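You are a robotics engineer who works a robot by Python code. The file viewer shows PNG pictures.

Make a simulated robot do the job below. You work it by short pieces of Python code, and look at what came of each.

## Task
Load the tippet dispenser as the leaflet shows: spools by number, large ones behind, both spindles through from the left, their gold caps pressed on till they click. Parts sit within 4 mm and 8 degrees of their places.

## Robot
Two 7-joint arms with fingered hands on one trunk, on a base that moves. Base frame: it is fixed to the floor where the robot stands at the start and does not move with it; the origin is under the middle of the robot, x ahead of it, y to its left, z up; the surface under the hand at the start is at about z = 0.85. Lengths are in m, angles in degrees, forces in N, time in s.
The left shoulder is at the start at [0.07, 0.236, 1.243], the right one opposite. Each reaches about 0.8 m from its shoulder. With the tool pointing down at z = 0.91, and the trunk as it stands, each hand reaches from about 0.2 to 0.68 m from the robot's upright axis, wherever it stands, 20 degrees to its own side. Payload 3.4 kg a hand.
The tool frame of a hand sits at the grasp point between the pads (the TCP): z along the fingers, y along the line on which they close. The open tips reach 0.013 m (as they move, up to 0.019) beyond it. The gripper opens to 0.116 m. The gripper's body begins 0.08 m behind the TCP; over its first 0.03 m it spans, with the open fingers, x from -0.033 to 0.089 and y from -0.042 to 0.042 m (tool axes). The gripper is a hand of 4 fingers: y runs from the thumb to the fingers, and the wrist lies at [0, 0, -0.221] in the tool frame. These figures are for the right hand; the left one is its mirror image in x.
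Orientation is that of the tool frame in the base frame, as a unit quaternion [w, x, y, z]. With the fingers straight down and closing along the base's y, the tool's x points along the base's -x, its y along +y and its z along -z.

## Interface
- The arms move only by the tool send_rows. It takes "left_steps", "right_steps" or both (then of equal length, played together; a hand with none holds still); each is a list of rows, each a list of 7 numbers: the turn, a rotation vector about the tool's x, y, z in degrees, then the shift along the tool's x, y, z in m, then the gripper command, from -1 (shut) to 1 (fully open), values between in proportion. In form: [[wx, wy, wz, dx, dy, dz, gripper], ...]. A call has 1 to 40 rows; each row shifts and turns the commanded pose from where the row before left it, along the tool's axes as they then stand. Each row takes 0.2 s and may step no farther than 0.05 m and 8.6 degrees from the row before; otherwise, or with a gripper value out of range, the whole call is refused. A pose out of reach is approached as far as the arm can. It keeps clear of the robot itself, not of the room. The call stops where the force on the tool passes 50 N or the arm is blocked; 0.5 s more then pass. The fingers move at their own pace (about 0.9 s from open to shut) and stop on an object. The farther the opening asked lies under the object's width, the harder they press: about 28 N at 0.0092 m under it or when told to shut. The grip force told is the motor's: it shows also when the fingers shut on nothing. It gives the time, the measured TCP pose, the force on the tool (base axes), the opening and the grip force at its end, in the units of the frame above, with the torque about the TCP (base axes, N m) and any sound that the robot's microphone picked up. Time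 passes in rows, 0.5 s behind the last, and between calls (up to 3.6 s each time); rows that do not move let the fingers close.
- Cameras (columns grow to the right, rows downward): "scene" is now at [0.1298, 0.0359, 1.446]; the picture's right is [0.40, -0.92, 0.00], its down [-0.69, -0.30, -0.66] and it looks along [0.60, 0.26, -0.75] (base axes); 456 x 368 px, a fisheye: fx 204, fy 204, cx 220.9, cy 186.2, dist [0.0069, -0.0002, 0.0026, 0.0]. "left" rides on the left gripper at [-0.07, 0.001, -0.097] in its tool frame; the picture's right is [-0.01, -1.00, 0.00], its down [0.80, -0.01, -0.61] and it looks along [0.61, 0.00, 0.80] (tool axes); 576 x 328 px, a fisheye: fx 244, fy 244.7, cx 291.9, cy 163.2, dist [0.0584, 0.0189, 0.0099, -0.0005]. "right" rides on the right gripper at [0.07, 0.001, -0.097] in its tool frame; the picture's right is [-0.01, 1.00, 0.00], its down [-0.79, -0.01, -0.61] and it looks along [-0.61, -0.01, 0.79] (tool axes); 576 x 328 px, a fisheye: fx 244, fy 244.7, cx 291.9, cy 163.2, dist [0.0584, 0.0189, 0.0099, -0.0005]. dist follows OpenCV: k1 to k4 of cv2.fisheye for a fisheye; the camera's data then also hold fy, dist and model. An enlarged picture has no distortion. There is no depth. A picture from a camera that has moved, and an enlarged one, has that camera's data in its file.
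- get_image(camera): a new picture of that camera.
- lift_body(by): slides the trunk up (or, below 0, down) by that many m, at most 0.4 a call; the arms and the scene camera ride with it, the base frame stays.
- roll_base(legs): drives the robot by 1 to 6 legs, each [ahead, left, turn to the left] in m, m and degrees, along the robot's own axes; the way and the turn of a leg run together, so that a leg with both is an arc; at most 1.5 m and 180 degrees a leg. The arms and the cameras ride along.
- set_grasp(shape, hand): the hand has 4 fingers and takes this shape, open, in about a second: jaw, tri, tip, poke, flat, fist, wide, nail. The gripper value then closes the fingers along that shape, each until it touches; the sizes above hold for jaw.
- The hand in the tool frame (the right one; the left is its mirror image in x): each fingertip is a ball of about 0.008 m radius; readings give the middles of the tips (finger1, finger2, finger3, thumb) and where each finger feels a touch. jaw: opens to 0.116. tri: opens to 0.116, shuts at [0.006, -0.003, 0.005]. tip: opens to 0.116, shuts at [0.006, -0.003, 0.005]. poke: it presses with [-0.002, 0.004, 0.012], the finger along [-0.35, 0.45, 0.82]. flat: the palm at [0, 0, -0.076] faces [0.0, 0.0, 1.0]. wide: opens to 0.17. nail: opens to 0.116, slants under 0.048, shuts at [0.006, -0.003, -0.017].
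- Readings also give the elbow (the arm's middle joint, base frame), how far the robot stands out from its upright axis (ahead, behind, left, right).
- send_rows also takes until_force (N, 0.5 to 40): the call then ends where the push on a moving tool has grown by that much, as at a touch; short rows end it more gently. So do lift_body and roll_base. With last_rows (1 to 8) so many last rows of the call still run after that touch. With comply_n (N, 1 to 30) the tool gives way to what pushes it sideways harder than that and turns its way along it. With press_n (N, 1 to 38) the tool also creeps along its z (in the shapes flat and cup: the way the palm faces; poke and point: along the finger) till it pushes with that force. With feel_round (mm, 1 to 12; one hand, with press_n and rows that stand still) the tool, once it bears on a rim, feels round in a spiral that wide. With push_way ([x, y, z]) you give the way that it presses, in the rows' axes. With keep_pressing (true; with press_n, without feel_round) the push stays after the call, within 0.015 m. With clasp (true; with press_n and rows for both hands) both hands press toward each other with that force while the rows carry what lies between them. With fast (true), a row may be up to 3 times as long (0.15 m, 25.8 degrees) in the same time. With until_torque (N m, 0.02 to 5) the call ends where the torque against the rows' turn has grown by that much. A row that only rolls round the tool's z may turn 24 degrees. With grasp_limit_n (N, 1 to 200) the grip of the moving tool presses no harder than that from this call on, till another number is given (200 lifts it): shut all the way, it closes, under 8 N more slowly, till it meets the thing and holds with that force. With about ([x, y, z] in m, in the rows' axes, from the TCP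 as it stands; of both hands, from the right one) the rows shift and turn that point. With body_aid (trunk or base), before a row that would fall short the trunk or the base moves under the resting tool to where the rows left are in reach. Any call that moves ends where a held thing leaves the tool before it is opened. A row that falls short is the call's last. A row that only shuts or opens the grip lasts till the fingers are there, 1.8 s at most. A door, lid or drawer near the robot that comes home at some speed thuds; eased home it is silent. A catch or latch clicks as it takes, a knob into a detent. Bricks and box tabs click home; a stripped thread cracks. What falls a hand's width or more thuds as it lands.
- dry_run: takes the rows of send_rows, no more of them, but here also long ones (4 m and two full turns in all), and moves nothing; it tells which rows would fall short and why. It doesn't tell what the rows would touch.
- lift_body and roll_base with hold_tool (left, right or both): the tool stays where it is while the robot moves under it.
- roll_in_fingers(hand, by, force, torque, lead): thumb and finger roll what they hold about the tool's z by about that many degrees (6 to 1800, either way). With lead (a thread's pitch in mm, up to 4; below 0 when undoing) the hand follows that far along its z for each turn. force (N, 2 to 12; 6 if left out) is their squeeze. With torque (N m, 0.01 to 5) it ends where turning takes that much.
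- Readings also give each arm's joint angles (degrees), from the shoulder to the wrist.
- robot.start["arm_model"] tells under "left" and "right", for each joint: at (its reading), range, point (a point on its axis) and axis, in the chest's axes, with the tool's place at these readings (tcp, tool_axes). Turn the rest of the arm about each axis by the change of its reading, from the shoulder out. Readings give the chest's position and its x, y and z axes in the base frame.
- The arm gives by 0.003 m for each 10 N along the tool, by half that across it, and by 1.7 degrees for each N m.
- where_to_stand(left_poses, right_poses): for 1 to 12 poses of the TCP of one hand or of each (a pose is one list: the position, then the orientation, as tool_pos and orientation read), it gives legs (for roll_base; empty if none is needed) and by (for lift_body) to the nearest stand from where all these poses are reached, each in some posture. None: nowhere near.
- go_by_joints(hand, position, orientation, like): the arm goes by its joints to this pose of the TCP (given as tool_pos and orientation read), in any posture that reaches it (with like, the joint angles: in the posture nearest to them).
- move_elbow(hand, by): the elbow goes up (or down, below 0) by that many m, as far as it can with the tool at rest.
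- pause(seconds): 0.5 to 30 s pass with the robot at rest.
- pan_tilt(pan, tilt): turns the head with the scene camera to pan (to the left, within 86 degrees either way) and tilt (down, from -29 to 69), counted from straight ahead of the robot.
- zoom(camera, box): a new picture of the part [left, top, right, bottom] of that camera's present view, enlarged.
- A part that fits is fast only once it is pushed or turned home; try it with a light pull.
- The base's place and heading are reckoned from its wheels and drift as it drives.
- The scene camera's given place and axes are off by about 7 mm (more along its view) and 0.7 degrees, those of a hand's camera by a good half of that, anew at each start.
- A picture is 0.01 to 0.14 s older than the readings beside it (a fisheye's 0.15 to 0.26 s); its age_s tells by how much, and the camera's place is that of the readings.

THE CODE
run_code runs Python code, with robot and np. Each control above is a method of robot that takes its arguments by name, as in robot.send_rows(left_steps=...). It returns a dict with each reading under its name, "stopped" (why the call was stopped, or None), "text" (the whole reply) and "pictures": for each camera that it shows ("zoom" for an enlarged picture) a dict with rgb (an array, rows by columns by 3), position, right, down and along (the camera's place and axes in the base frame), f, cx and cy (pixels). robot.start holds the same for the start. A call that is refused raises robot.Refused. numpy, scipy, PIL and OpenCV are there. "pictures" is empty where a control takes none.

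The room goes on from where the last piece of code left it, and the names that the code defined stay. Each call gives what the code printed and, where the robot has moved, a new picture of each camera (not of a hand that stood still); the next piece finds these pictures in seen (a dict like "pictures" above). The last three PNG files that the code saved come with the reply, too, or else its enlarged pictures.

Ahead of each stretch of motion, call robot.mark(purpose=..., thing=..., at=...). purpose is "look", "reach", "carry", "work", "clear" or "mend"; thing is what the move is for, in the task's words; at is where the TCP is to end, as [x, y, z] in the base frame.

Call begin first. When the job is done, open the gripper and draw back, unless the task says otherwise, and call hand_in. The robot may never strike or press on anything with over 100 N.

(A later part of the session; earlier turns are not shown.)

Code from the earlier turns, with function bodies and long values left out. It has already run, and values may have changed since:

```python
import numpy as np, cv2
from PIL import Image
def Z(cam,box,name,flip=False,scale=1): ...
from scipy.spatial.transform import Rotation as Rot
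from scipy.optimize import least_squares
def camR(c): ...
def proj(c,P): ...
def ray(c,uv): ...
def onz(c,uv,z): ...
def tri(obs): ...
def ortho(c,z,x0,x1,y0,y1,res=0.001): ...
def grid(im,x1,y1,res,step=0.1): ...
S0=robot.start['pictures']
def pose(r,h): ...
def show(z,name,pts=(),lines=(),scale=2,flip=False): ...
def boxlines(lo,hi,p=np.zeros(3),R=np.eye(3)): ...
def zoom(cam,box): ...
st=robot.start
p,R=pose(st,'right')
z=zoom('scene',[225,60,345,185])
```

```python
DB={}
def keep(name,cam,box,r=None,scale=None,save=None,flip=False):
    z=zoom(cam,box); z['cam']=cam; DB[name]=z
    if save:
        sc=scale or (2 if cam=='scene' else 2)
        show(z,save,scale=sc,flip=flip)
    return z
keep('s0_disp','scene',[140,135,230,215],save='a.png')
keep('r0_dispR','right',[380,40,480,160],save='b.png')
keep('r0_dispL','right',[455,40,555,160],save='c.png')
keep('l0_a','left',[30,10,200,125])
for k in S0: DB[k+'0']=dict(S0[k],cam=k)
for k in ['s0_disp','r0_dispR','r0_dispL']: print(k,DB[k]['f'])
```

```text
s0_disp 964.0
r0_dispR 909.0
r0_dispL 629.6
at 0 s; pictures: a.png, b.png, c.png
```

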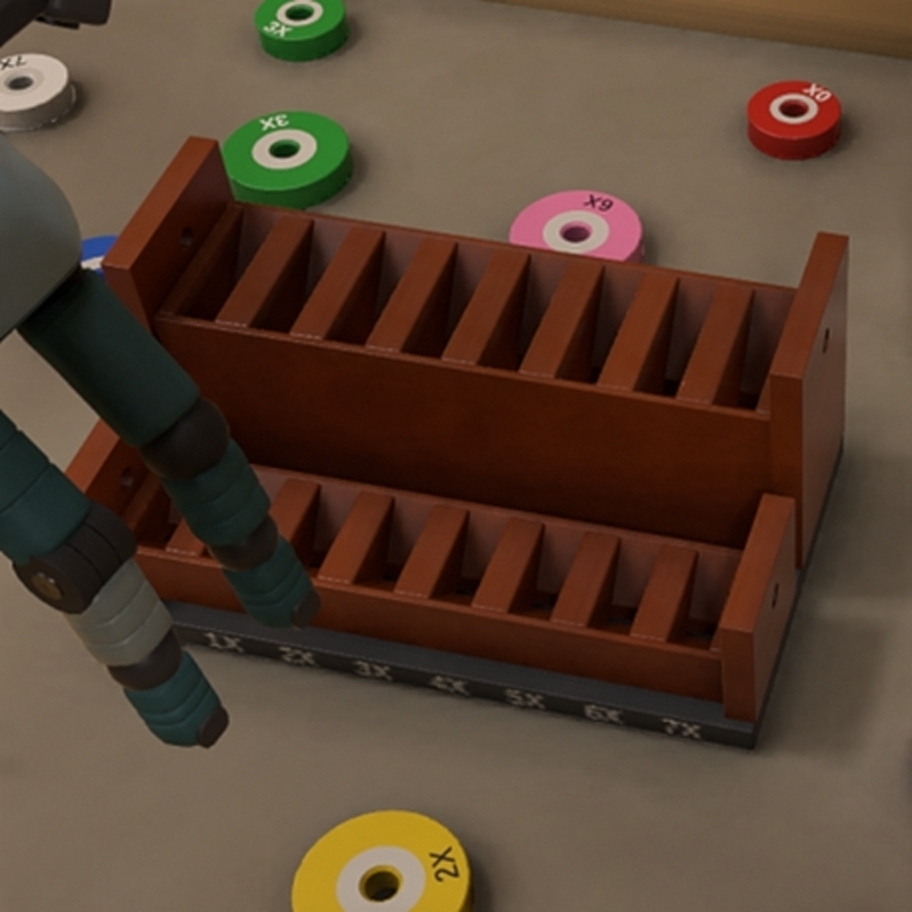

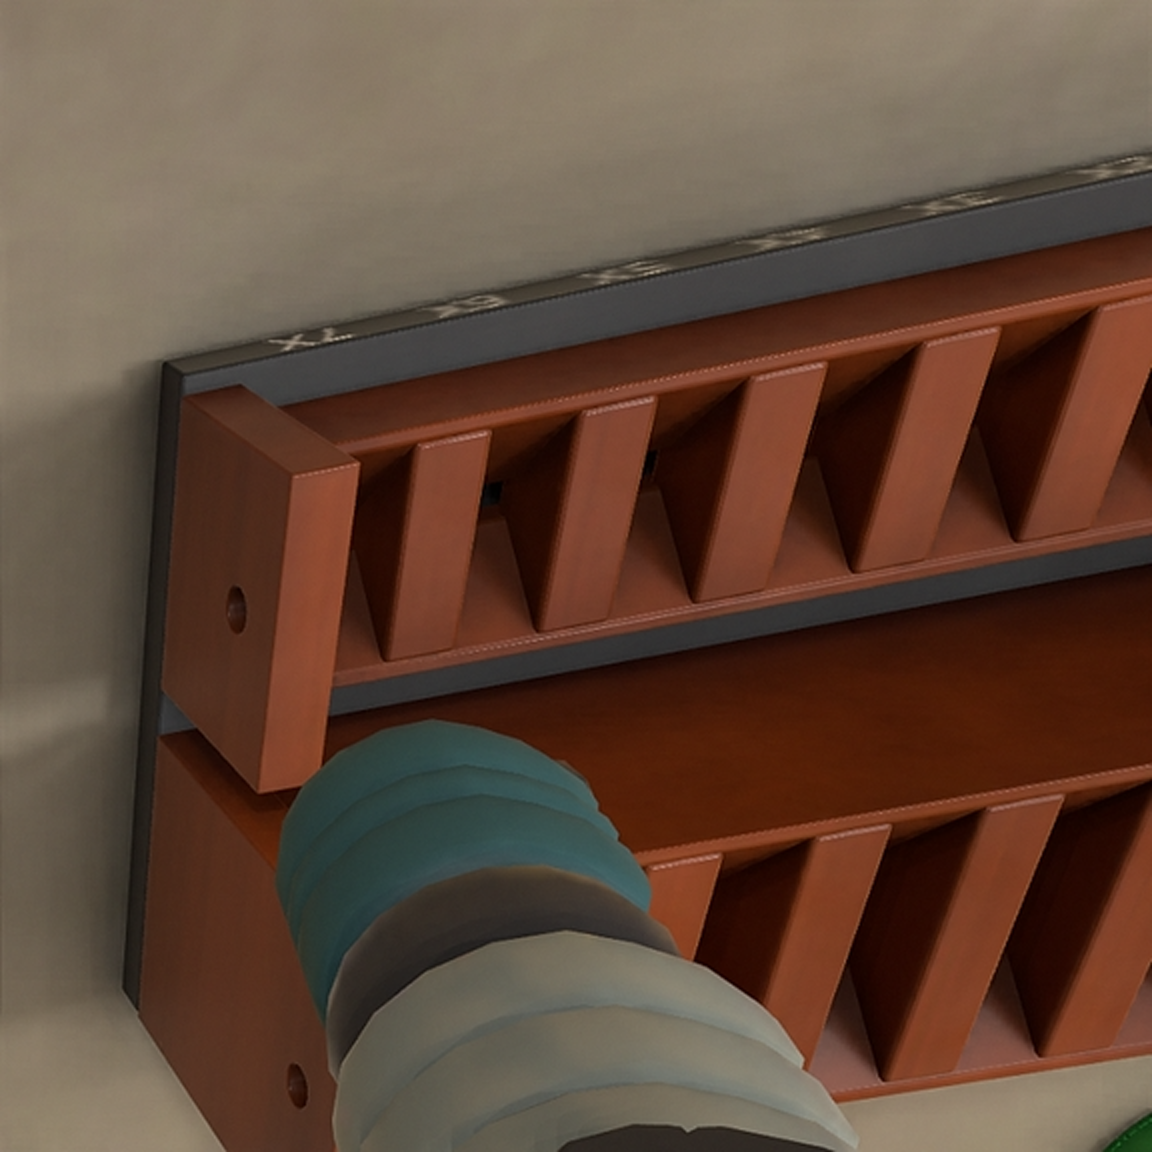

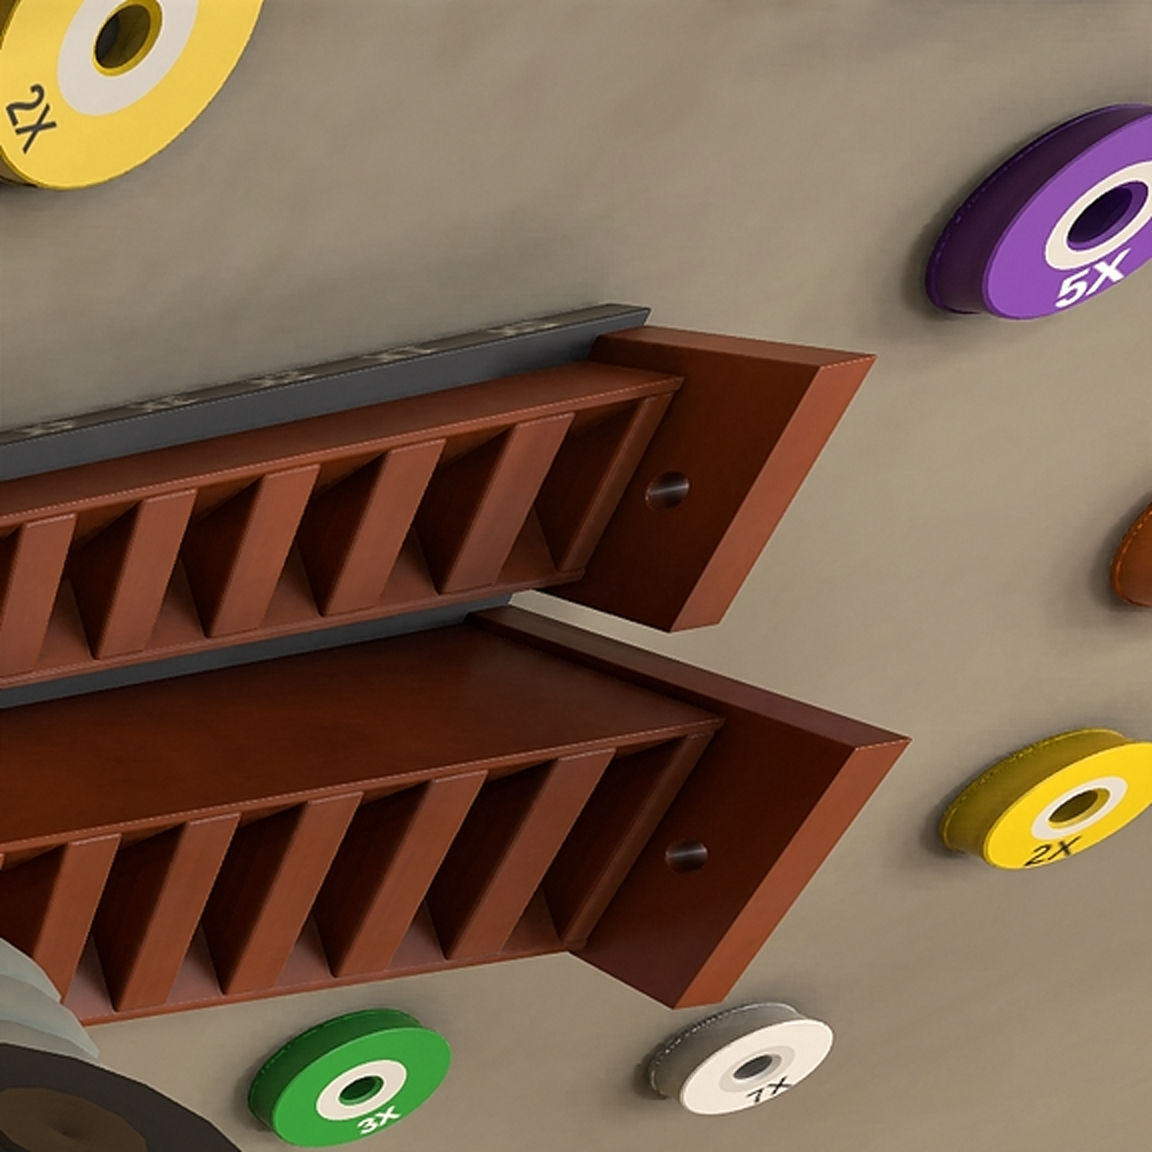

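```python
def corr(c,off):
    # off: 6 numbers, shift (m) and turn (rad) in the camera's own axes
    R=camR(c); R2=R@Rot.from_rotvec(off[3:]).as_matrix()
    d=dict(c); d['position']=c['position']+R@off[:3]; d['right'],d['down'],d['along']=R2.T
    return d
G0=dict(L=0.135,tw=0.012,Wb=0.15,hb=0.012,f0=0.005,f1=0.065,hf=0.07,r0=0.075,r1=0.15,hr=0.13,vf=0.035,zf=0.05,vr=0.11,zr=0.1,tf0=0.01,tf1=0.06,ztf=0.04,tr0=0.08,tr1=0.145,ztr=0.09,p=0.03,d=0.013,df0=0.012,df1=0.058,zdf=0.04,dr0=0.082,dr1=0.143,zdr=0.09)
OB=[]
def ob(pic,expr,uv,s=2): OB.append((pic,compile(expr,'e','eval'),(np.array(uv,float)+0.5)/s-0.5,expr))
for e,uv in [('(L,0,0)',(163,362)),('(L,0,hb)',(184,376)),('(L,Wb,0)',(123,989)),('(L,Wb,hb)',(139,1012)),('(L,f0,hf)',(293,475)),('(L-tw,f0,hf)',(359,463)),('(L,f1,hf)',(258,793)),('(L,f0,hb)',(183,397)),('(L-tw,f0,hb)',(243,385)),('(L,f1,hb)',(161,691)),('(L,r0,hb)',(159,737)),('(L,vf,zf)',(236,609)),('(L,vr,zr)',(296,1085)),
 ('(3*p+d/2,df0,zdf)',(417,443)),('(3*p-d/2,df0,zdf)',(491,430)),('(3*p+d/2,df1,zdf)',(386,660)),('(3*p-d/2,df1,zdf)',(455,647)),
 ('(2*p+d/2,df0,zdf)',(585,410)),('(2*p-d/2,df0,zdf)',(656,397)),('(2*p+d/2,df1,zdf)',(537,630)),('(2*p-d/2,df1,zdf)',(609,617)),
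 ('(d/2,df0,zdf)',(925,341)),('(-d/2,df0,zdf)',(999,327)),('(d/2,df1,zdf)',(853,572)),('(-d/2,df1,zdf)',(926,558))]: ob('r0_dispR',e,uv)
for e,uv in [('(-L,0,0)',(611,303)),('(-L,0,hb)',(650,309)),('(-L,f0,hf)',(877,356)),('(-L+tw,f0,hf)',(820,366)),('(-L,f1,hf)',(718,623)),('(-L+tw,f1,hf)',(670,632)),('(-L+tw,vf,zf)',(667,490)),('(-L+tw,vr,zr)',(686,856)),('(-L,r0,hr)',(911,739)),('(-L+tw,r0,hr)',(856,747)),('(-L,r1,hr)',(722,1001)),('(-L+tw,r1,hr)',(677,1008)),('(-L+tw,tf0,ztf)',(684,379)),('(-L+tw,tf1,ztf)',(582,578)),('(-L+tw,tr0,ztr)',(724,719)),('(-L+tw,tr1,ztr)',(582,949)),
 ('(-3*p+d/2,df0,zdf)',(518,423)),('(-3*p-d/2,df0,zdf)',(574,413)),('(-3*p+d/2,df1,zdf)',(441,593)),('(-3*p-d/2,df1,zdf)',(493,584)),
 ('(-3*p+d/2,dr0,zdr)',(562,757)),('(-3*p-d/2,dr0,zdr)',(616,748)),('(-3*p+d/2,dr1,zdr)',(446,958)),('(-3*p-d/2,dr1,zdr)',(497,950)),('(-2*p+d/2,dr0,zdr)',(436,779)),('(-2*p-d/2,dr0,zdr)',(488,771)),('(-2*p+d/2,dr1,zdr)',(334,976))]: ob('r0_dispL',e,uv)
for e,uv in [('(-L,r1,hr)',(190,137)),('(-L+tw,r1,hr)',(217,140)),('(-L,r0,hr)',(103,263)),('(-L+tw,r0,hr)',(131,268)),('(L-tw,r1,hr)',(818,233)),('(L,r1,hr)',(849,237)),('(L-tw,r0,hr)',(771,373)),('(L,r0,hr)',(802,378)),('(L-tw,f1,hf)',(762,494)),('(L,f1,hf)',(794,499)),('(L-tw,f0,hf)',(720,626)),('(L,f0,hf)',(754,632)),('(L,0,0)',(754,749)),('(L,0,hb)',(755,727)),('(L,vr,zr)',(826,340)),('(L,vf,zf)',(776,593)),('(-L+tw,vr,zr)',(186,238)),('(-L+tw,vf,zf)',(127,477)),('(-L+tw,tr0,ztr)',(156,316)),('(L-tw,tr0,ztr)',(770,417)),('(3*p-d/2,dr0,zdr)',(679,398)),('(3*p+d/2,dr0,zdr)',(713,403)),('(3*p+d/2,dr1,zdr)',(753,289)),('(3*p-d/2,df0,zdf)',(632,635)),('(3*p+d/2,df0,zdf)',(667,641)),('(3*p+d/2,df1,zdf)',(697,550))]: ob('s0_disp',e,uv)
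def dframe(x):
    a=x[3]; v=np.array([np.cos(a),np.sin(a),0]); u=np.array([np.sin(a),-np.cos(a),0])
    return np.array(x[:3]),np.stack([u,v,[0,0,1]],1)
keys=list(G0)
def res(x):
    o,Rd=dframe(x[:4]); offs={'scene':x[4:10],'right':x[10:16]}; g=dict(zip(keys,x[16:]))
    C={k:corr(DB[k],offs[DB[k]['cam']]) for k in set(a[0] for a in OB)}
    r=[(proj(C[pic],o+Rd@np.array(eval(e,{},g)))-uv)/0.6 for pic,e,uv,_ in OB]
    return np.concatenate(r+[x[4:7]/0.005,x[7:10]/0.008,x[10:13]/0.003,x[13:16]/0.005,[(x[2]-0.85)/0.005]])
x0=np.r_[0.47,0.36,0.85,0.19,np.zeros(12),[G0[k] for k in keys]]
s=least_squares(res,x0,loss='soft_l1',x_scale=0.01)
print(s.x[:4],np.degrees(s.x[3]),s.x[4:10],s.x[10:16]); G=dict(zip(keys,s.x[16:])); print({k:round(v*1000,1) for k,v in G.items()})
r=res(s.x)[:2*len(OB)].reshape(-1,2)*0.6; print(np.sqrt((r**2).mean()))
for a,b in zip(OB,r):
    if np.abs(b).max()>1.2: print(a[0],a[3],b)
X0=s.x.copy()
```

```text
[0.4728 0.3589 0.8504 0.1984] 11.370178642025461 [-0.0056 -0.0032  0.0001 -0.0197  0.0054 -0.0088] [-0.0018 -0.0006  0.0005 -0.0007  0.0032  0.0014]
{'L': np.float64(134.1), 'tw': np.float64(11.7), 'Wb': np.float64(157.4), 'hb': np.float64(12.0), 'f0': np.float64(4.0), 'f1': np.float64(68.5), 'hf': np.float64(66.0), 'r0': np.float64(80.4), 'r1': np.float64(158.5), 'hr': np.float64(116.9), 'vf': np.float64(36.3), 'zf': np.float64(47.9), 'vr': np.float64(119.8), 'zr': np.float64(98.6), 'tf0': np.float64(10.8), 'tf1': np.float64(62.0), 'ztf': np.float64(38.3), 'tr0': np.float64(84.5), 'tr1': np.float64(156.4), 'ztr': np.float64(88.9), 'p': np.float64(30.5), 'd': np.float64(13.3), 'df0': np.float64(13.7), 'df1': np.float64(58.5), 'zdf': np.float64(38.3), 'dr0': np.float64(87.1), 'dr1': np.float64(151.9), 'zdr': np.float64(89.0)}
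0.5584550098717499
r0_dispR (2*p+d/2,df1,zdf) [1.2634 0.3897]
r0_dispL (-L,0,hb) [ 2.6001 -0.1021]
r0_dispL (-3*p+d/2,dr0,zdr) [-1.2568  0.1752]
r0_dispL (-3*p+d/2,dr1,zdr) [1.329  0.3246]
r0_dispL (-2*p+d/2,dr0,zdr) [-1.5201  0.133 ]
s0_disp (L-tw,f1,hf) [ 1.2564 -0.6136]
s0_disp (L,0,hb) [-0.7678  1.3657]
s0_disp (L-tw,tr0,ztr) [1.9718 1.2432]
at 0 s; pictures: none, as the robot has not moved
```

```python
OFF={'scene':X0[4:10].copy(),'right':X0[10:16].copy(),'left':np.zeros(6)}
ZT=0.85
def C(z): return corr(z,OFF[z['cam']])
def zoomat(cam,P,rad,base=None):
    b=base or (seen[cam] if 'seen' in globals() and cam in seen else S0[cam])
    b=dict(b,cam=cam); c=C(b)
    uv=proj(c,np.array(P,float)); d=np.linalg.norm(np.array(P)-c['position']); h=max(rad/d*b['f'],(48 if cam!='scene' else 38)*0.5)
    H,W=b['rgb'].shape[:2]
    box=[max(0,uv[0]-h),max(0,uv[1]-h),min(W,uv[0]+h),min(H,uv[1]+h)]
    z=zoom(cam,box); z['cam']=cam
    return z
def mosaic(ims,name,cols=2):
    h=max(i.shape[0] for i in ims); w=max(i.shape[1] for i in ims)
    rows=(len(ims)+cols-1)//cols
    M=np.zeros((rows*h,cols*w,3),np.uint8)
    for k,i in enumerate(ims): M[(k//cols)*h:(k//cols)*h+i.shape[0],(k%cols)*w:(k%cols)*w+i.shape[1]]=i
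    Image.fromarray(M).save(name)
zs=[zoomat('right',P,0.045,S0['right']) for P in [(0.52,0.14,0.86),(0.495,-0.195,0.86),(0.675,0.09,0.86),(0.495,-0.078,0.86)]]
for k,z in zip(['purL','bluS','pinS','capR'],zs): DB['r0_'+k]=z
mosaic([z['rgb'] for z in zs],'a.png')
zs2=[zoomat('scene',P,0.045,S0['scene']) for P in [(0.52,0.14,0.86),(0.495,-0.195,0.86),(0.675,0.09,0.86),(0.495,-0.078,0.86)]]
for k,z in zip(['purL','bluS','pinS','capR'],zs2): DB['s0_'+k]=z
mosaic([z['rgb'] for z in zs2],'b.png')
```

```text
at 0 s; pictures: a.png, b.png
```

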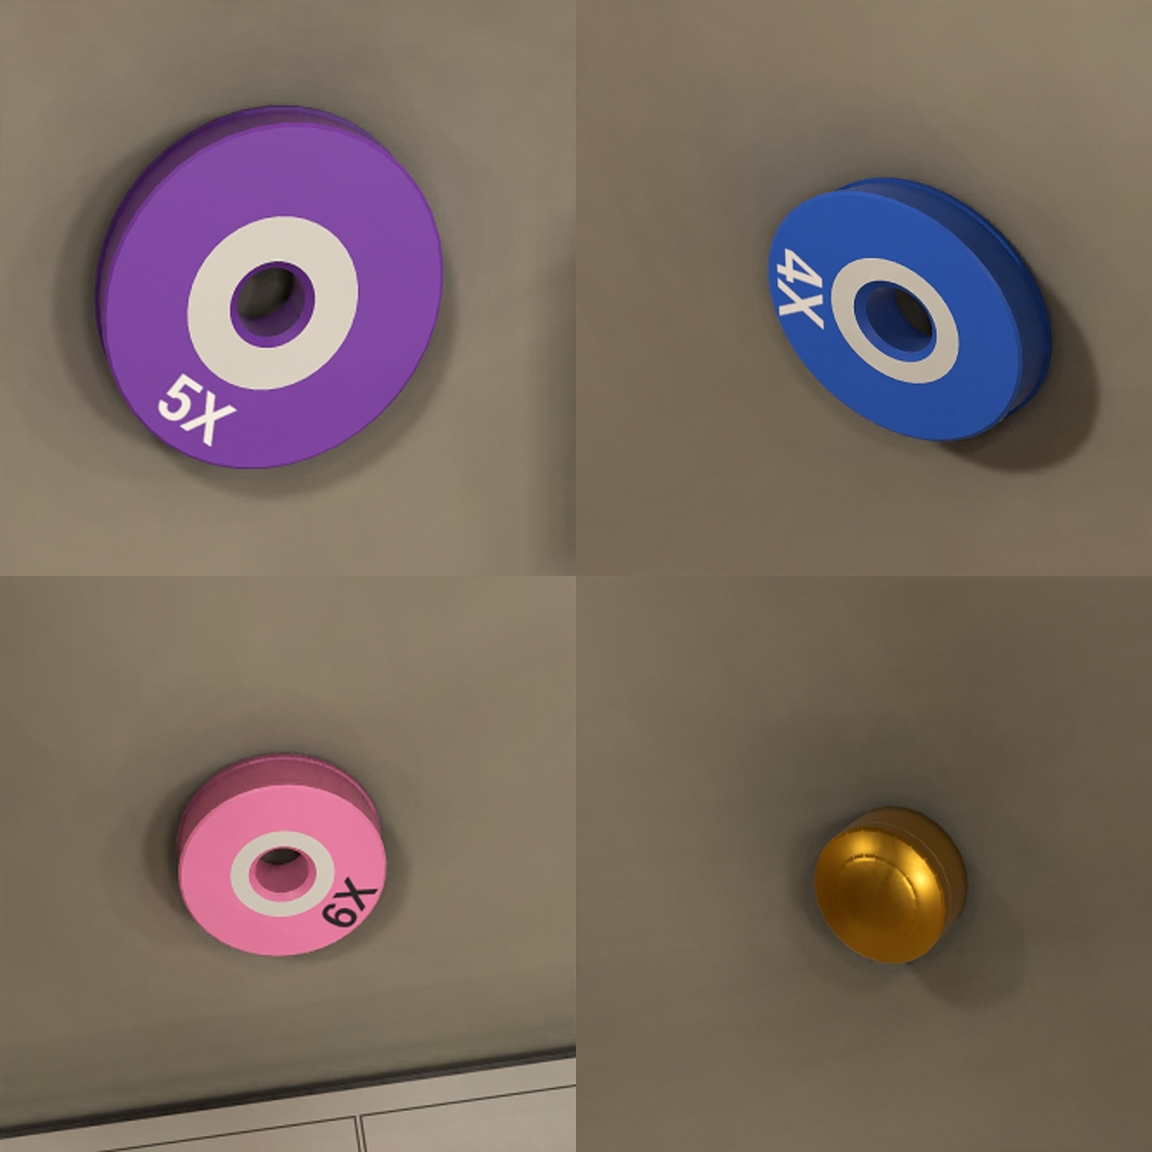

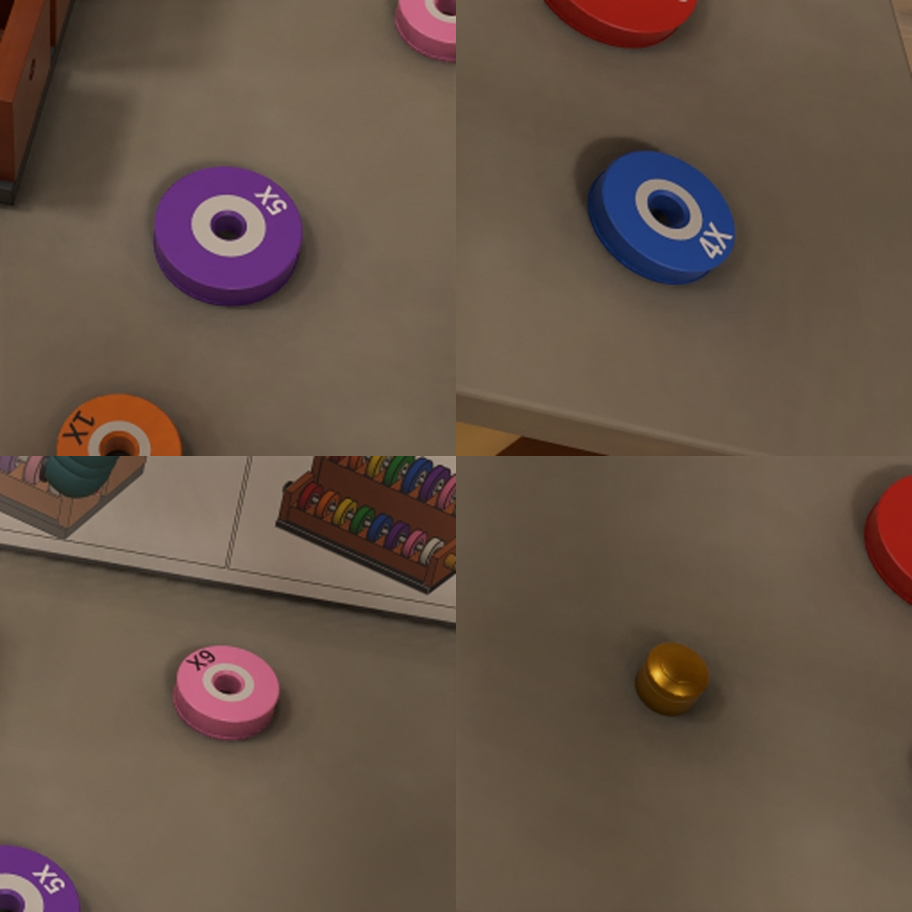

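```python
from scipy.ndimage import map_coordinates, gaussian_filter
def edge_search(z,uv,nrm,rng,sig=0.8,dist_w=0.0):
    if '_f' not in z: z['_f']=np.stack([gaussian_filter(z['rgb'][...,k].astype(float),sig) for k in range(3)],-1)
    im=z['_f']; H,W=im.shape[:2]
    t=np.arange(-rng-0.5,rng+0.51,0.25)
    P=uv[:,None,:]+nrm[:,None,:]*t[None,:,None]
    V=np.stack([map_coordinates(im[...,k],[P[...,1],P[...,0]],order=1,mode='nearest') for k in range(3)],-1)
    g=np.linalg.norm(V[:,4:]-V[:,:-4],axis=-1); tt=t[2:-2]
    gw=g*np.exp(-dist_w*(tt/rng)**2)
    i=gw.argmax(1); n=np.arange(len(uv)); ii=np.clip(i,1,len(tt)-2)
    a,b,c=g[n,ii-1],g[n,ii],g[n,ii+1]; dd=np.clip(0.5*(a-c)/np.minimum(a-2*b+c,-1e-6),-1,1)
    off=tt[ii]+dd*0.25
    ok=(i>0)&(i<len(tt)-1)&(uv[:,0]>2)&(uv[:,0]<W-3)&(uv[:,1]>2)&(uv[:,1]<H-3)
    return uv+nrm*off[:,None],g[n,i],ok
def basis(n):
    n=np.array(n,float); n/=np.linalg.norm(n); a=np.cross(n,[0,0,1.] if abs(n[2])<0.9 else [1.,0,0]); a/=np.linalg.norm(a); return a,np.cross(n,a)
def circ(c,r,n=(0,0,1),N=72,ang=None):
    a,b=basis(n); t=np.linspace(0,2*np.pi,N,endpoint=False) if ang is None else ang
    return np.array(c)+r*(np.cos(t)[:,None]*a+np.sin(t)[:,None]*b),(-np.sin(t)[:,None]*a+np.cos(t)[:,None]*b)
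def nrm2(c,P,T):
    uv=proj(c,P); d=proj(c,P+T*1e-4)-uv; d/=np.linalg.norm(d,axis=1,keepdims=True)+1e-12
    return uv,np.stack([d[:,1],-d[:,0]],1)
def edgefit(model,x0,pics,rngs=(12,6,3,2),gmin=6,prior=None,xs=0.001):
    # model(x,c)-> P,T (sample count must not depend on x for a given mask)
    x=np.array(x0,float)
    for rng in rngs:
        obs=[]
        for z in pics:
            c=C(z); P,T,m=model(x,c); uv,n=nrm2(c,P,T); q,g,ok=edge_search(z,uv,n,rng,dist_w=0.5); ok&=m&(g>gmin)
            obs.append((c,q,n,ok))
        def f(x):
            r=[((proj(c,model(x,c)[0])-q)*n).sum(1)[ok] for c,q,n,ok in obs]
            return np.concatenate(r+([prior(x)] if prior else []))
        s=least_squares(f,x,loss='cauchy',f_scale=max(0.6,rng/5),x_scale=xs); x=s.x
    r=f(x)
    return x,float(np.median(np.abs(r))),len(r),obs
def drawfit(z,P,m=None,col=(0,255,0),im=None):
    im=z['rgb'].copy() if im is None else im; uv=proj(C(z),P)
    for k,u in enumerate(uv):
        if (m is None or m[k]) and np.all(np.abs(u)<5000): cv2.circle(im,(int(round(u[0]*16)),int(round(u[1]*16))),14,col,-1,cv2.LINE_AA,4)
    return im
def spool_pts(ctop,n,R,H,c,Rh=None,Ri=0.0075):
    ctop=np.array(ctop); n=np.array(n,float); n=n/np.linalg.norm(n)
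    Rh=Rh or R/2
    P1,T1=circ(ctop,R,n); P2,T2=circ(ctop,Rh,n,48); P3,T3=circ(ctop,Ri,n,24); P4,T4=circ(ctop-n*H,R,n)
    d=c['position']-ctop; d=d-n*(d@n); d/=np.linalg.norm(d)
    m1=((P1-ctop)@d)<0.1*R; m4=((P4-ctop)@d)>0.45*R
    return np.vstack([P1,P2,P3,P4]),np.vstack([T1,T2,T3,T4]),np.r_[m1,np.ones(72,bool),m4]
ims=[]
for k,uv,R0 in [('purL',(273,304),0.031),('bluS',(895-576,320),0.0235),('pinS',(282,873-576),0.0235)]:
    z=DB['r0_'+k]; c=C(z); p=onz(c,uv,0.865)
    mod=lambda x,c: spool_pts([x[0],x[1],ZT+x[3]],(0,0,1),x[2],x[3],c,x[4],x[5])
    x,e,n,obs=edgefit(mod,[p[0],p[1],R0,0.015,R0/2,0.0075],[z])
    print(k,x,e,n); P,T,m=mod(x,c); ims.append(drawfit(z,P,m))
    z=DB['s0_'+k]; c=C(z); print(' scene pred',proj(c,[x[0],x[1],ZT+x[3]]))
mosaic(ims,'a.png')
```

```text
purL [0.5188 0.138  0.0296 0.0157 0.0151 0.0075] 0.17686055822641208 135
 scene pred [229.6275 220.6999]
bluS [ 0.4967 -0.1918  0.0227  0.0145  0.0116  0.0075] 0.1991241824340945 135
 scene pred [203.6842 200.467 ]
pinS [0.6752 0.0892 0.0228 0.013  0.0116 0.0075] 0.23012254438686852 136
 scene pred [226.1    224.7647]
at 0 s; pictures: a.png
```

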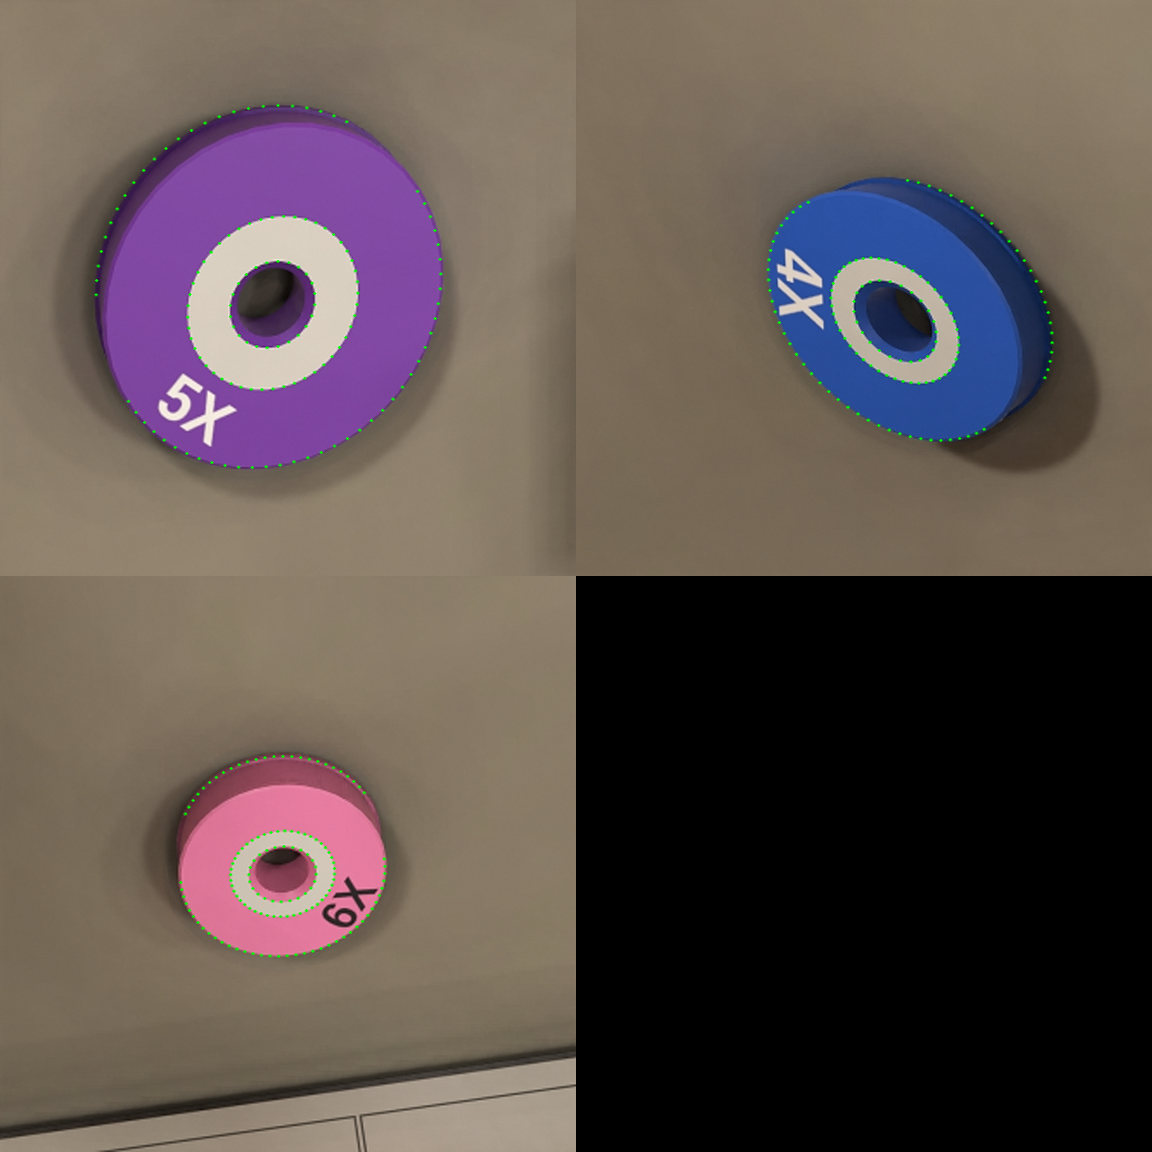

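```python
robot.mark(purpose='reach',thing='large spool',at=[0.519,0.138,0.86])
r=robot.set_grasp(shape='tip',hand='right')
print(r['text'])
```

```text
clock: 0.9
left_tool_pos: [0.3302, 0.342, 1.0907]
left_orientation: [-0.001, 0.0, 1.0, -0.001]
left_force: [0.0, 0.7, -0.5]
left_torque: [-0.01, 0.01, 0.0]
left_opening: 0.1158
left_grip_force: 0.0
left_shape: jaw
left_fingertips: [[-0.0193, 0.0654, 0.0047], [0.0192, 0.0662, 0.005], [0.019, -0.0656, 0.0045], [-0.0191, -0.0658, 0.0049]]
left_joint angles: [22.6, 106.8, -13.5, 132.6, -71.9, 86.7, -53.2]
left_elbow: [0.0683, 0.4981, 1.3226]
right_tool_pos: [0.471, 0.0549, 1.1613]
right_orientation: [0.0, 0.0, 1.0, -0.001]
right_force: [-0.1, 0.2, 0.4]
right_torque: [0.0, -0.03, 0.0]
right_opening: 0.1159
right_grip_force: 0.0
right_shape: tip
right_fingertips: [[0.02, 0.0663, 0.0053], [-0.0192, 0.0662, 0.0048], [-0.0197, -0.0655, 0.0048], [0.0193, -0.0657, 0.0058]]
right_joint angles: [90.6, -3.4, -62.5, 67.4, 79.2, -115.4, -21.5]
right_elbow: [0.3436, -0.1938, 1.2595]
trunk travel left (down, up): [-0.75, 0.19]
robot x, y, heading: [-0.0019, 0.0017, -0.0]
stands out: [0.518, 0.263, 0.576, 0.294]
chest position: [0.003, 0.0021, 1.2432]
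chest axes: [[1.0, 0.0, -0.0023], [0.0, 1.0, -0.0017], [0.0023, 0.0017, 1.0]]
head pan, tilt: [23.7, 48.8]
at 1 s; pictures: scene
```

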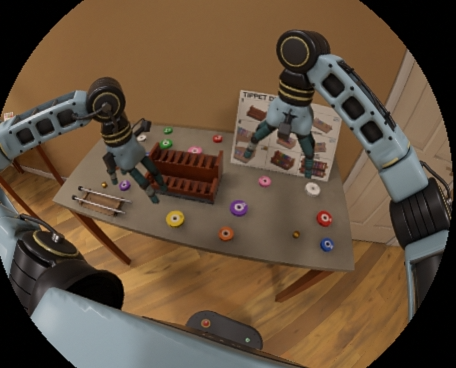

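```python
AM=robot.start['arm_model']
def rodr(a,t):
    K=np.array([[0,-a[2],a[1]],[a[2],0,-a[0]],[-a[1],a[0],0]]); return np.eye(3)+np.sin(t)*K+(1-np.cos(t))*K@K
KM={}
for h in AM:
    m=AM[h]; ax=np.array(m['axis'],float); ax/=np.linalg.norm(ax,axis=1,keepdims=True)
    KM[h]=dict(q0=np.radians(m['at']),lim=np.radians(m['range']),pt=np.array(m['point']),ax=ax,tcp=np.array(m['tcp']),R=np.array(m['tool_axes']).T)
def fk(h,q):
    m=KM[h]; R=np.eye(3); t=np.zeros(3); pts=[]; axs=[]
    for i in range(7):
        pts.append(R@m['pt'][i]+t); axs.append(R@m['ax'][i])
        Ri=rodr(m['ax'][i],q[i]-m['q0'][i]); t=t+R@(m['pt'][i]-Ri@m['pt'][i]); R=R@Ri
    return R@m['tcp']+t,R@m['R'],np.array(pts),np.array(axs)
def ik(h,p,R,q,it=60,margin=0.06):
    m=KM[h]; q=q.copy(); lo=m['lim'][:,0]+margin; hi=m['lim'][:,1]-margin
    for k in range(it):
        pp,RR,pts,axs=fk(h,q); e=np.r_[p-pp,0.3*Rot.from_matrix(R@RR.T).as_rotvec()]
        if np.linalg.norm(e)<2e-4: break
        J=np.vstack([np.cross(axs,pp-pts).T,0.3*axs.T]); w=np.ones(7)
        for rep in range(2):
            Jw=J*w; dq=w*(Jw.T@np.linalg.solve(Jw@Jw.T+4e-4*np.eye(6),e))
            bad=((q+dq<lo)&(dq<0)&(q<=lo+1e-6))|((q+dq>hi)&(dq>0)&(q>=hi-1e-6))
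            if not bad.any(): break
            w[bad]=0
        n=np.abs(dq).max()
        if n>0.35: dq*=0.35/n
        q=np.clip(q+dq,lo,hi)
    return q,float(np.linalg.norm(e))
for h in KM:
    p,R,pts,axs=fk(h,np.radians(r[h+'_joint angles'])); print(h,p,np.linalg.norm(pts[3]-pts[1]),np.linalg.norm(pts[5]-pts[3]))
DO,DR=dframe(X0[:4]); DO[2]=ZT
toD=lambda P:(np.asarray(P)-DO)@DR
frD=lambda P:DO+np.asarray(P)@DR.T
c=C(dict(S0['scene'],cam='scene')); cr=C(dict(S0['right'],cam='right')); cl=C(dict(S0['left'],cam='left'))
SP={}
for k,cc,uv in [('L0',c,(324.5,218)),('L1',cr,(573,90)),('L2',cr,(454,7)),('L3',cr,(498,164)),('L4',c,(148.3,159.5)),('L5',cr,(343.5,73.5)),('L6',c,(195,151)),('L7',cr,(219.5,168)),
   ('S0',c,(217.3,138)),('S1',cr,(349.5,5)),('S2',cr,(562,127)),('S3',cr,(497,190)),('S4',cr,(152.5,69)),('S5',cr,(554,52)),('S6',cr,(311,150)),('S7',cr,(537.5,161)),('capR',cr,(213,62)),('capL',cl,(69,32))]:
    SP[k]=toD(onz(cc,uv,ZT+0.014)); print(k,SP[k])
print('robot in D',toD([0,0,ZT]))
for uv in [(355,270),(54,201),(113,122),(232,131),(231,165),(330,183)]: print(uv,toD(onz(c,uv,ZT)))
```

```text
left [ 0.3245  0.3379 -0.1508] 0.27501083843785284 0.3048333676577786
right [ 0.4665  0.0505 -0.0784] 0.2749485192588102 0.3049013442624046
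L0 [0.5417 0.0166 0.014 ]
L1 [-0.3429  0.0906  0.014 ]
L2 [ 0.0264 -0.0901  0.014 ]
L3 [-0.1626  0.2755  0.014 ]
L4 [-0.2007  0.1563  0.014 ]
L5 [0.2253 0.0007 0.014 ]
L6 [-0.0121  0.2512  0.014 ]
L7 [0.4996 0.1463 0.014 ]
S0 [0.0622 0.3664 0.014 ]
S1 [ 0.2024 -0.1067  0.014 ]
S2 [-0.3575  0.1945  0.014 ]
S3 [-0.1991  0.3774  0.014 ]
S4 [ 0.5428 -0.0864  0.014 ]
S5 [-0.234  -0.0027  0.014 ]
S6 [0.3037 0.1414 0.014 ]
S7 [-0.3157  0.2975  0.014 ]
capR [ 0.4311 -0.0651  0.014 ]
capL [-0.3237 -0.0149  0.014 ]
robot in D [ 0.2587 -0.5342  0.    ]
(355, 270) [ 0.6622 -0.1679  0.    ]
(54, 201) [-0.5771 -0.1652  0.    ]
(113, 122) [-0.6207  0.445   0.    ]
(232, 131) [0.1169 0.4613 0.    ]
(231, 165) [0.1574 0.2132 0.    ]
(330, 183) [0.5963 0.2137 0.    ]
at 1 s; pictures: none, as the robot has not moved
```

```python
SP['L4']=np.array([-0.205,0.17,0.014])
def toolR(h,head,tilt,camup=True):
    # in D frame. head: azimuth of the pointing direction in degrees, 0 = away from robot (+v), + = to the left; tilt from vertical
    a=np.radians(head); t=np.radians(tilt); d=np.array([-np.sin(a),np.cos(a),0])
    zt=d*np.sin(t)+np.array([0,0,-np.cos(t)]); up=d*np.cos(t)+np.array([0,0,np.sin(t)])
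    cam=up if camup else -up
    xt=cam if h=='right' else -cam
    return np.stack([xt,np.cross(zt,xt),zt],1)
def boxd(P,lo,hi):
    return np.linalg.norm(np.maximum(np.maximum(np.array(lo)-P,P-np.array(hi)),0),axis=-1)
def envd(P):
    # distance to dispenser, leaflet, wall (D frame)
    d=np.minimum(boxd(P,(-0.135,0,0),(0.135,0.07,0.072)),boxd(P,(-0.135,0.08,0),(0.135,0.16,0.13)))
    d=np.minimum(d,0.45-P[...,1])
    d=np.minimum(d,boxd(P,(0.15,0.213,0),(0.61,0.46,0.33)))
    d=np.minimum(d,boxd(P,(-0.46,-0.145,0),(-0.15,-0.06,0.05)))
    return d
def armclear(h,q,Pc,Rc):
    p,R,pts,axs=fk(h,q); W=Pc+pts@Rc.T
    fa=np.linspace(W[3],W[5],6); tp=Pc+Rc@p; hd=np.linspace(W[5],tp+(W[5]-tp)*0.45,3)
    d=min((envd(fa)-0.055).min(),(envd(hd)-0.045).min(),(fa[:,2]-0.055).min())
    # own trunk
    fa_c=np.linspace(pts[3],pts[5],6)
    dt=(boxd(fa_c,(-0.15,-0.14,-0.6),(0.12,0.14,0.1))-0.055).min()
    return min(d,dt)
rng=np.random.default_rng(0)
def seeds(h,n):
    L=KM[h]['lim']; base=[np.radians(x) for x in ([20,30,0,90,0,0,0],[30,60,-30,90,0,30,0],[30,70,-20,110,-70,70,-50],[40,30,-30,70,60,-60,0])]
    return base+[rng.uniform(L[:,0],L[:,1]) for i in range(n)]
def reach(h,P,R,Pc,Rc,n=2):
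    best=None
    for q0 in seeds(h,n):
        q,e=ik(h,Rc.T@(P-Pc),Rc.T@R,q0,40)
        if e<1e-3:
            c=armclear(h,q,Pc,Rc); L=KM[h]['lim']; mg=np.degrees(np.minimum(q-L[:,0],L[:,1]-q).min())
            sc=min(c/0.03,mg/20,1)
            if best is None or sc>best[0]: best=(sc,q,c,mg)
            if sc>=1: break
    return best
RcD=np.array([[0,-1,0],[1,0,0],[0,0,1.]])
import time
t0=time.time()
for (ub,vb,zc) in [(0.05,-0.37,0.393)]:
    Pc=np.array([ub,vb,zc])
    for k in SP:
        if k.startswith('cap'): continue
        for h in ['left','right']:
            if (h=='left' and SP[k][0]>0.1) or (h=='right' and SP[k][0]<-0.1): continue
            out=''
            for head in range(-120,121,20):
                b=reach(h,SP[k]-[0,0,0.006],toolR(h,head,57),Pc,RcD,0)
                out+=' %4s'%('-' if b is None else '%.1f'%b[0])
            print(k,h[0],out)
print(time.time()-t0)
```

```text
L0 r   0.3  0.6  0.2 -1.0  0.2  1.0  1.0  1.0  1.0  1.0    -    -    -
L1 l     -    -  1.0  1.0  0.7  0.2  0.1  0.2 -1.0  0.3 -0.7 -1.0 -0.1
L2 l  -0.4  0.6  0.6  0.7 -1.2 -1.8 -1.8 -1.8 -1.8    -    -    -    -
L2 r     -    -    -    - -1.8 -1.8 -1.8 -1.8 -1.8 -0.0  1.0  1.0 -0.4
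L3 l     -    -    -  1.0  1.0  0.7 -0.9 -1.8 -1.8    -    -    -    -
L4 l     -    -  1.0  1.0  1.0  0.9  0.7 -1.2 -1.1 -1.7 -1.8    -    -
L5 r  -1.8 -1.2 -1.0 -0.0  0.2 -1.8 -0.5  0.7  0.9  1.0  1.0  1.0  1.0
L6 l     -    -    - -0.7 -1.8 -1.7 -1.5 -1.7 -1.8    -    -    -    -
L6 r     -    -    -    -    -    - -1.5 -1.7 -1.8 -1.4    -    -    -
L7 r     - -0.7  0.5  0.2  0.3  1.0  1.0  1.0  1.0  0.8    -    -    -
S0 l     -    -    -    -    -    -    -    -    -    -    -    -    -
S0 r     -    -    -    -    -    -    -    -    -    -    -    -    -
S1 r   0.0  0.2  0.2 -0.1 -1.8 -1.8 -1.4  0.2  0.2  0.7  1.0  1.0  1.0
S2 l     -    -    -    -  1.0  1.0  0.9  0.7  0.2  0.2 -0.5    -    -
S3 l     -    -    -    -    -  1.0  0.3 -0.8    -    -    -    -    -
S4 r   0.3  0.5  0.2 -1.0  0.8  1.0  1.0  0.5  0.8  1.0  1.0  0.2    -
S5 l   0.6  0.9 -0.0 -0.8 -1.1 -1.1 -1.1 -1.1 -1.7 -0.8 -0.7 -0.9 -1.8
S6 r     - -1.4 -1.8 -0.8  0.2 -1.2  1.0  1.0  1.0  1.0  1.0 -0.5    -
S7 l     -    -    -    -    -  1.0  1.0  1.0  0.2 -0.4    -    -    -
25.22047996520996
at 1 s; pictures: none, as the robot has not moved
```

```python
for h in KM:
    p,R,pts,axs=fk(h,np.zeros(7)); print(h,p,'\n',R,'\n',pts,'\n',axs)
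Z('left',[290,30,500,300],'a.png',False,1.5)
Z('scene',[0,200,330,368],'b.png',False,1.8)
```

```text
left [ 0.0691  0.2354 -0.7978] 
 [[-0.      1.      0.0024]
 [ 1.      0.      0.0017]
 [ 0.0017  0.0024 -1.    ]] 
 [[ 0.0671  0.1671  0.0005]
 [ 0.0671  0.234   0.0006]
 [ 0.0673  0.2342 -0.0815]
 [ 0.0965  0.2345 -0.2728]
 [ 0.0681  0.2346 -0.37  ]
 [ 0.0685  0.2349 -0.5764]
 [ 0.0686  0.235  -0.6314]] 
 [[ 0.     -1.     -0.0016]
 [ 1.      0.      0.0024]
 [-0.0025 -0.0016  1.    ]
 [ 0.0001 -1.     -0.0016]
 [-0.0024 -0.0016  1.    ]
 [ 0.0001 -1.     -0.0016]
 [-0.0024 -0.0017  1.    ]]
right [ 0.069  -0.2368 -0.7985] 
 [[-0.      1.      0.0024]
 [ 1.      0.      0.0016]
 [ 0.0016  0.0024 -1.    ]] 
 [[ 0.0671 -0.1712  0.    ]
 [ 0.0671 -0.2381 -0.0001]
 [ 0.0673 -0.2379 -0.0822]
 [ 0.0963 -0.2376 -0.2735]
 [ 0.0679 -0.2375 -0.3708]
 [ 0.0684 -0.2371 -0.5771]
 [ 0.0685 -0.237  -0.6321]] 
 [[ 0.     -1.     -0.0016]
 [-1.      0.     -0.0024]
 [ 0.0024  0.0016 -1.    ]
 [-0.     -1.     -0.0017]
 [ 0.0025  0.0017 -1.    ]
 [-0.     -1.     -0.0017]
 [ 0.0024  0.0016 -1.    ]]
at 1 s; pictures: a.png, b.png
```

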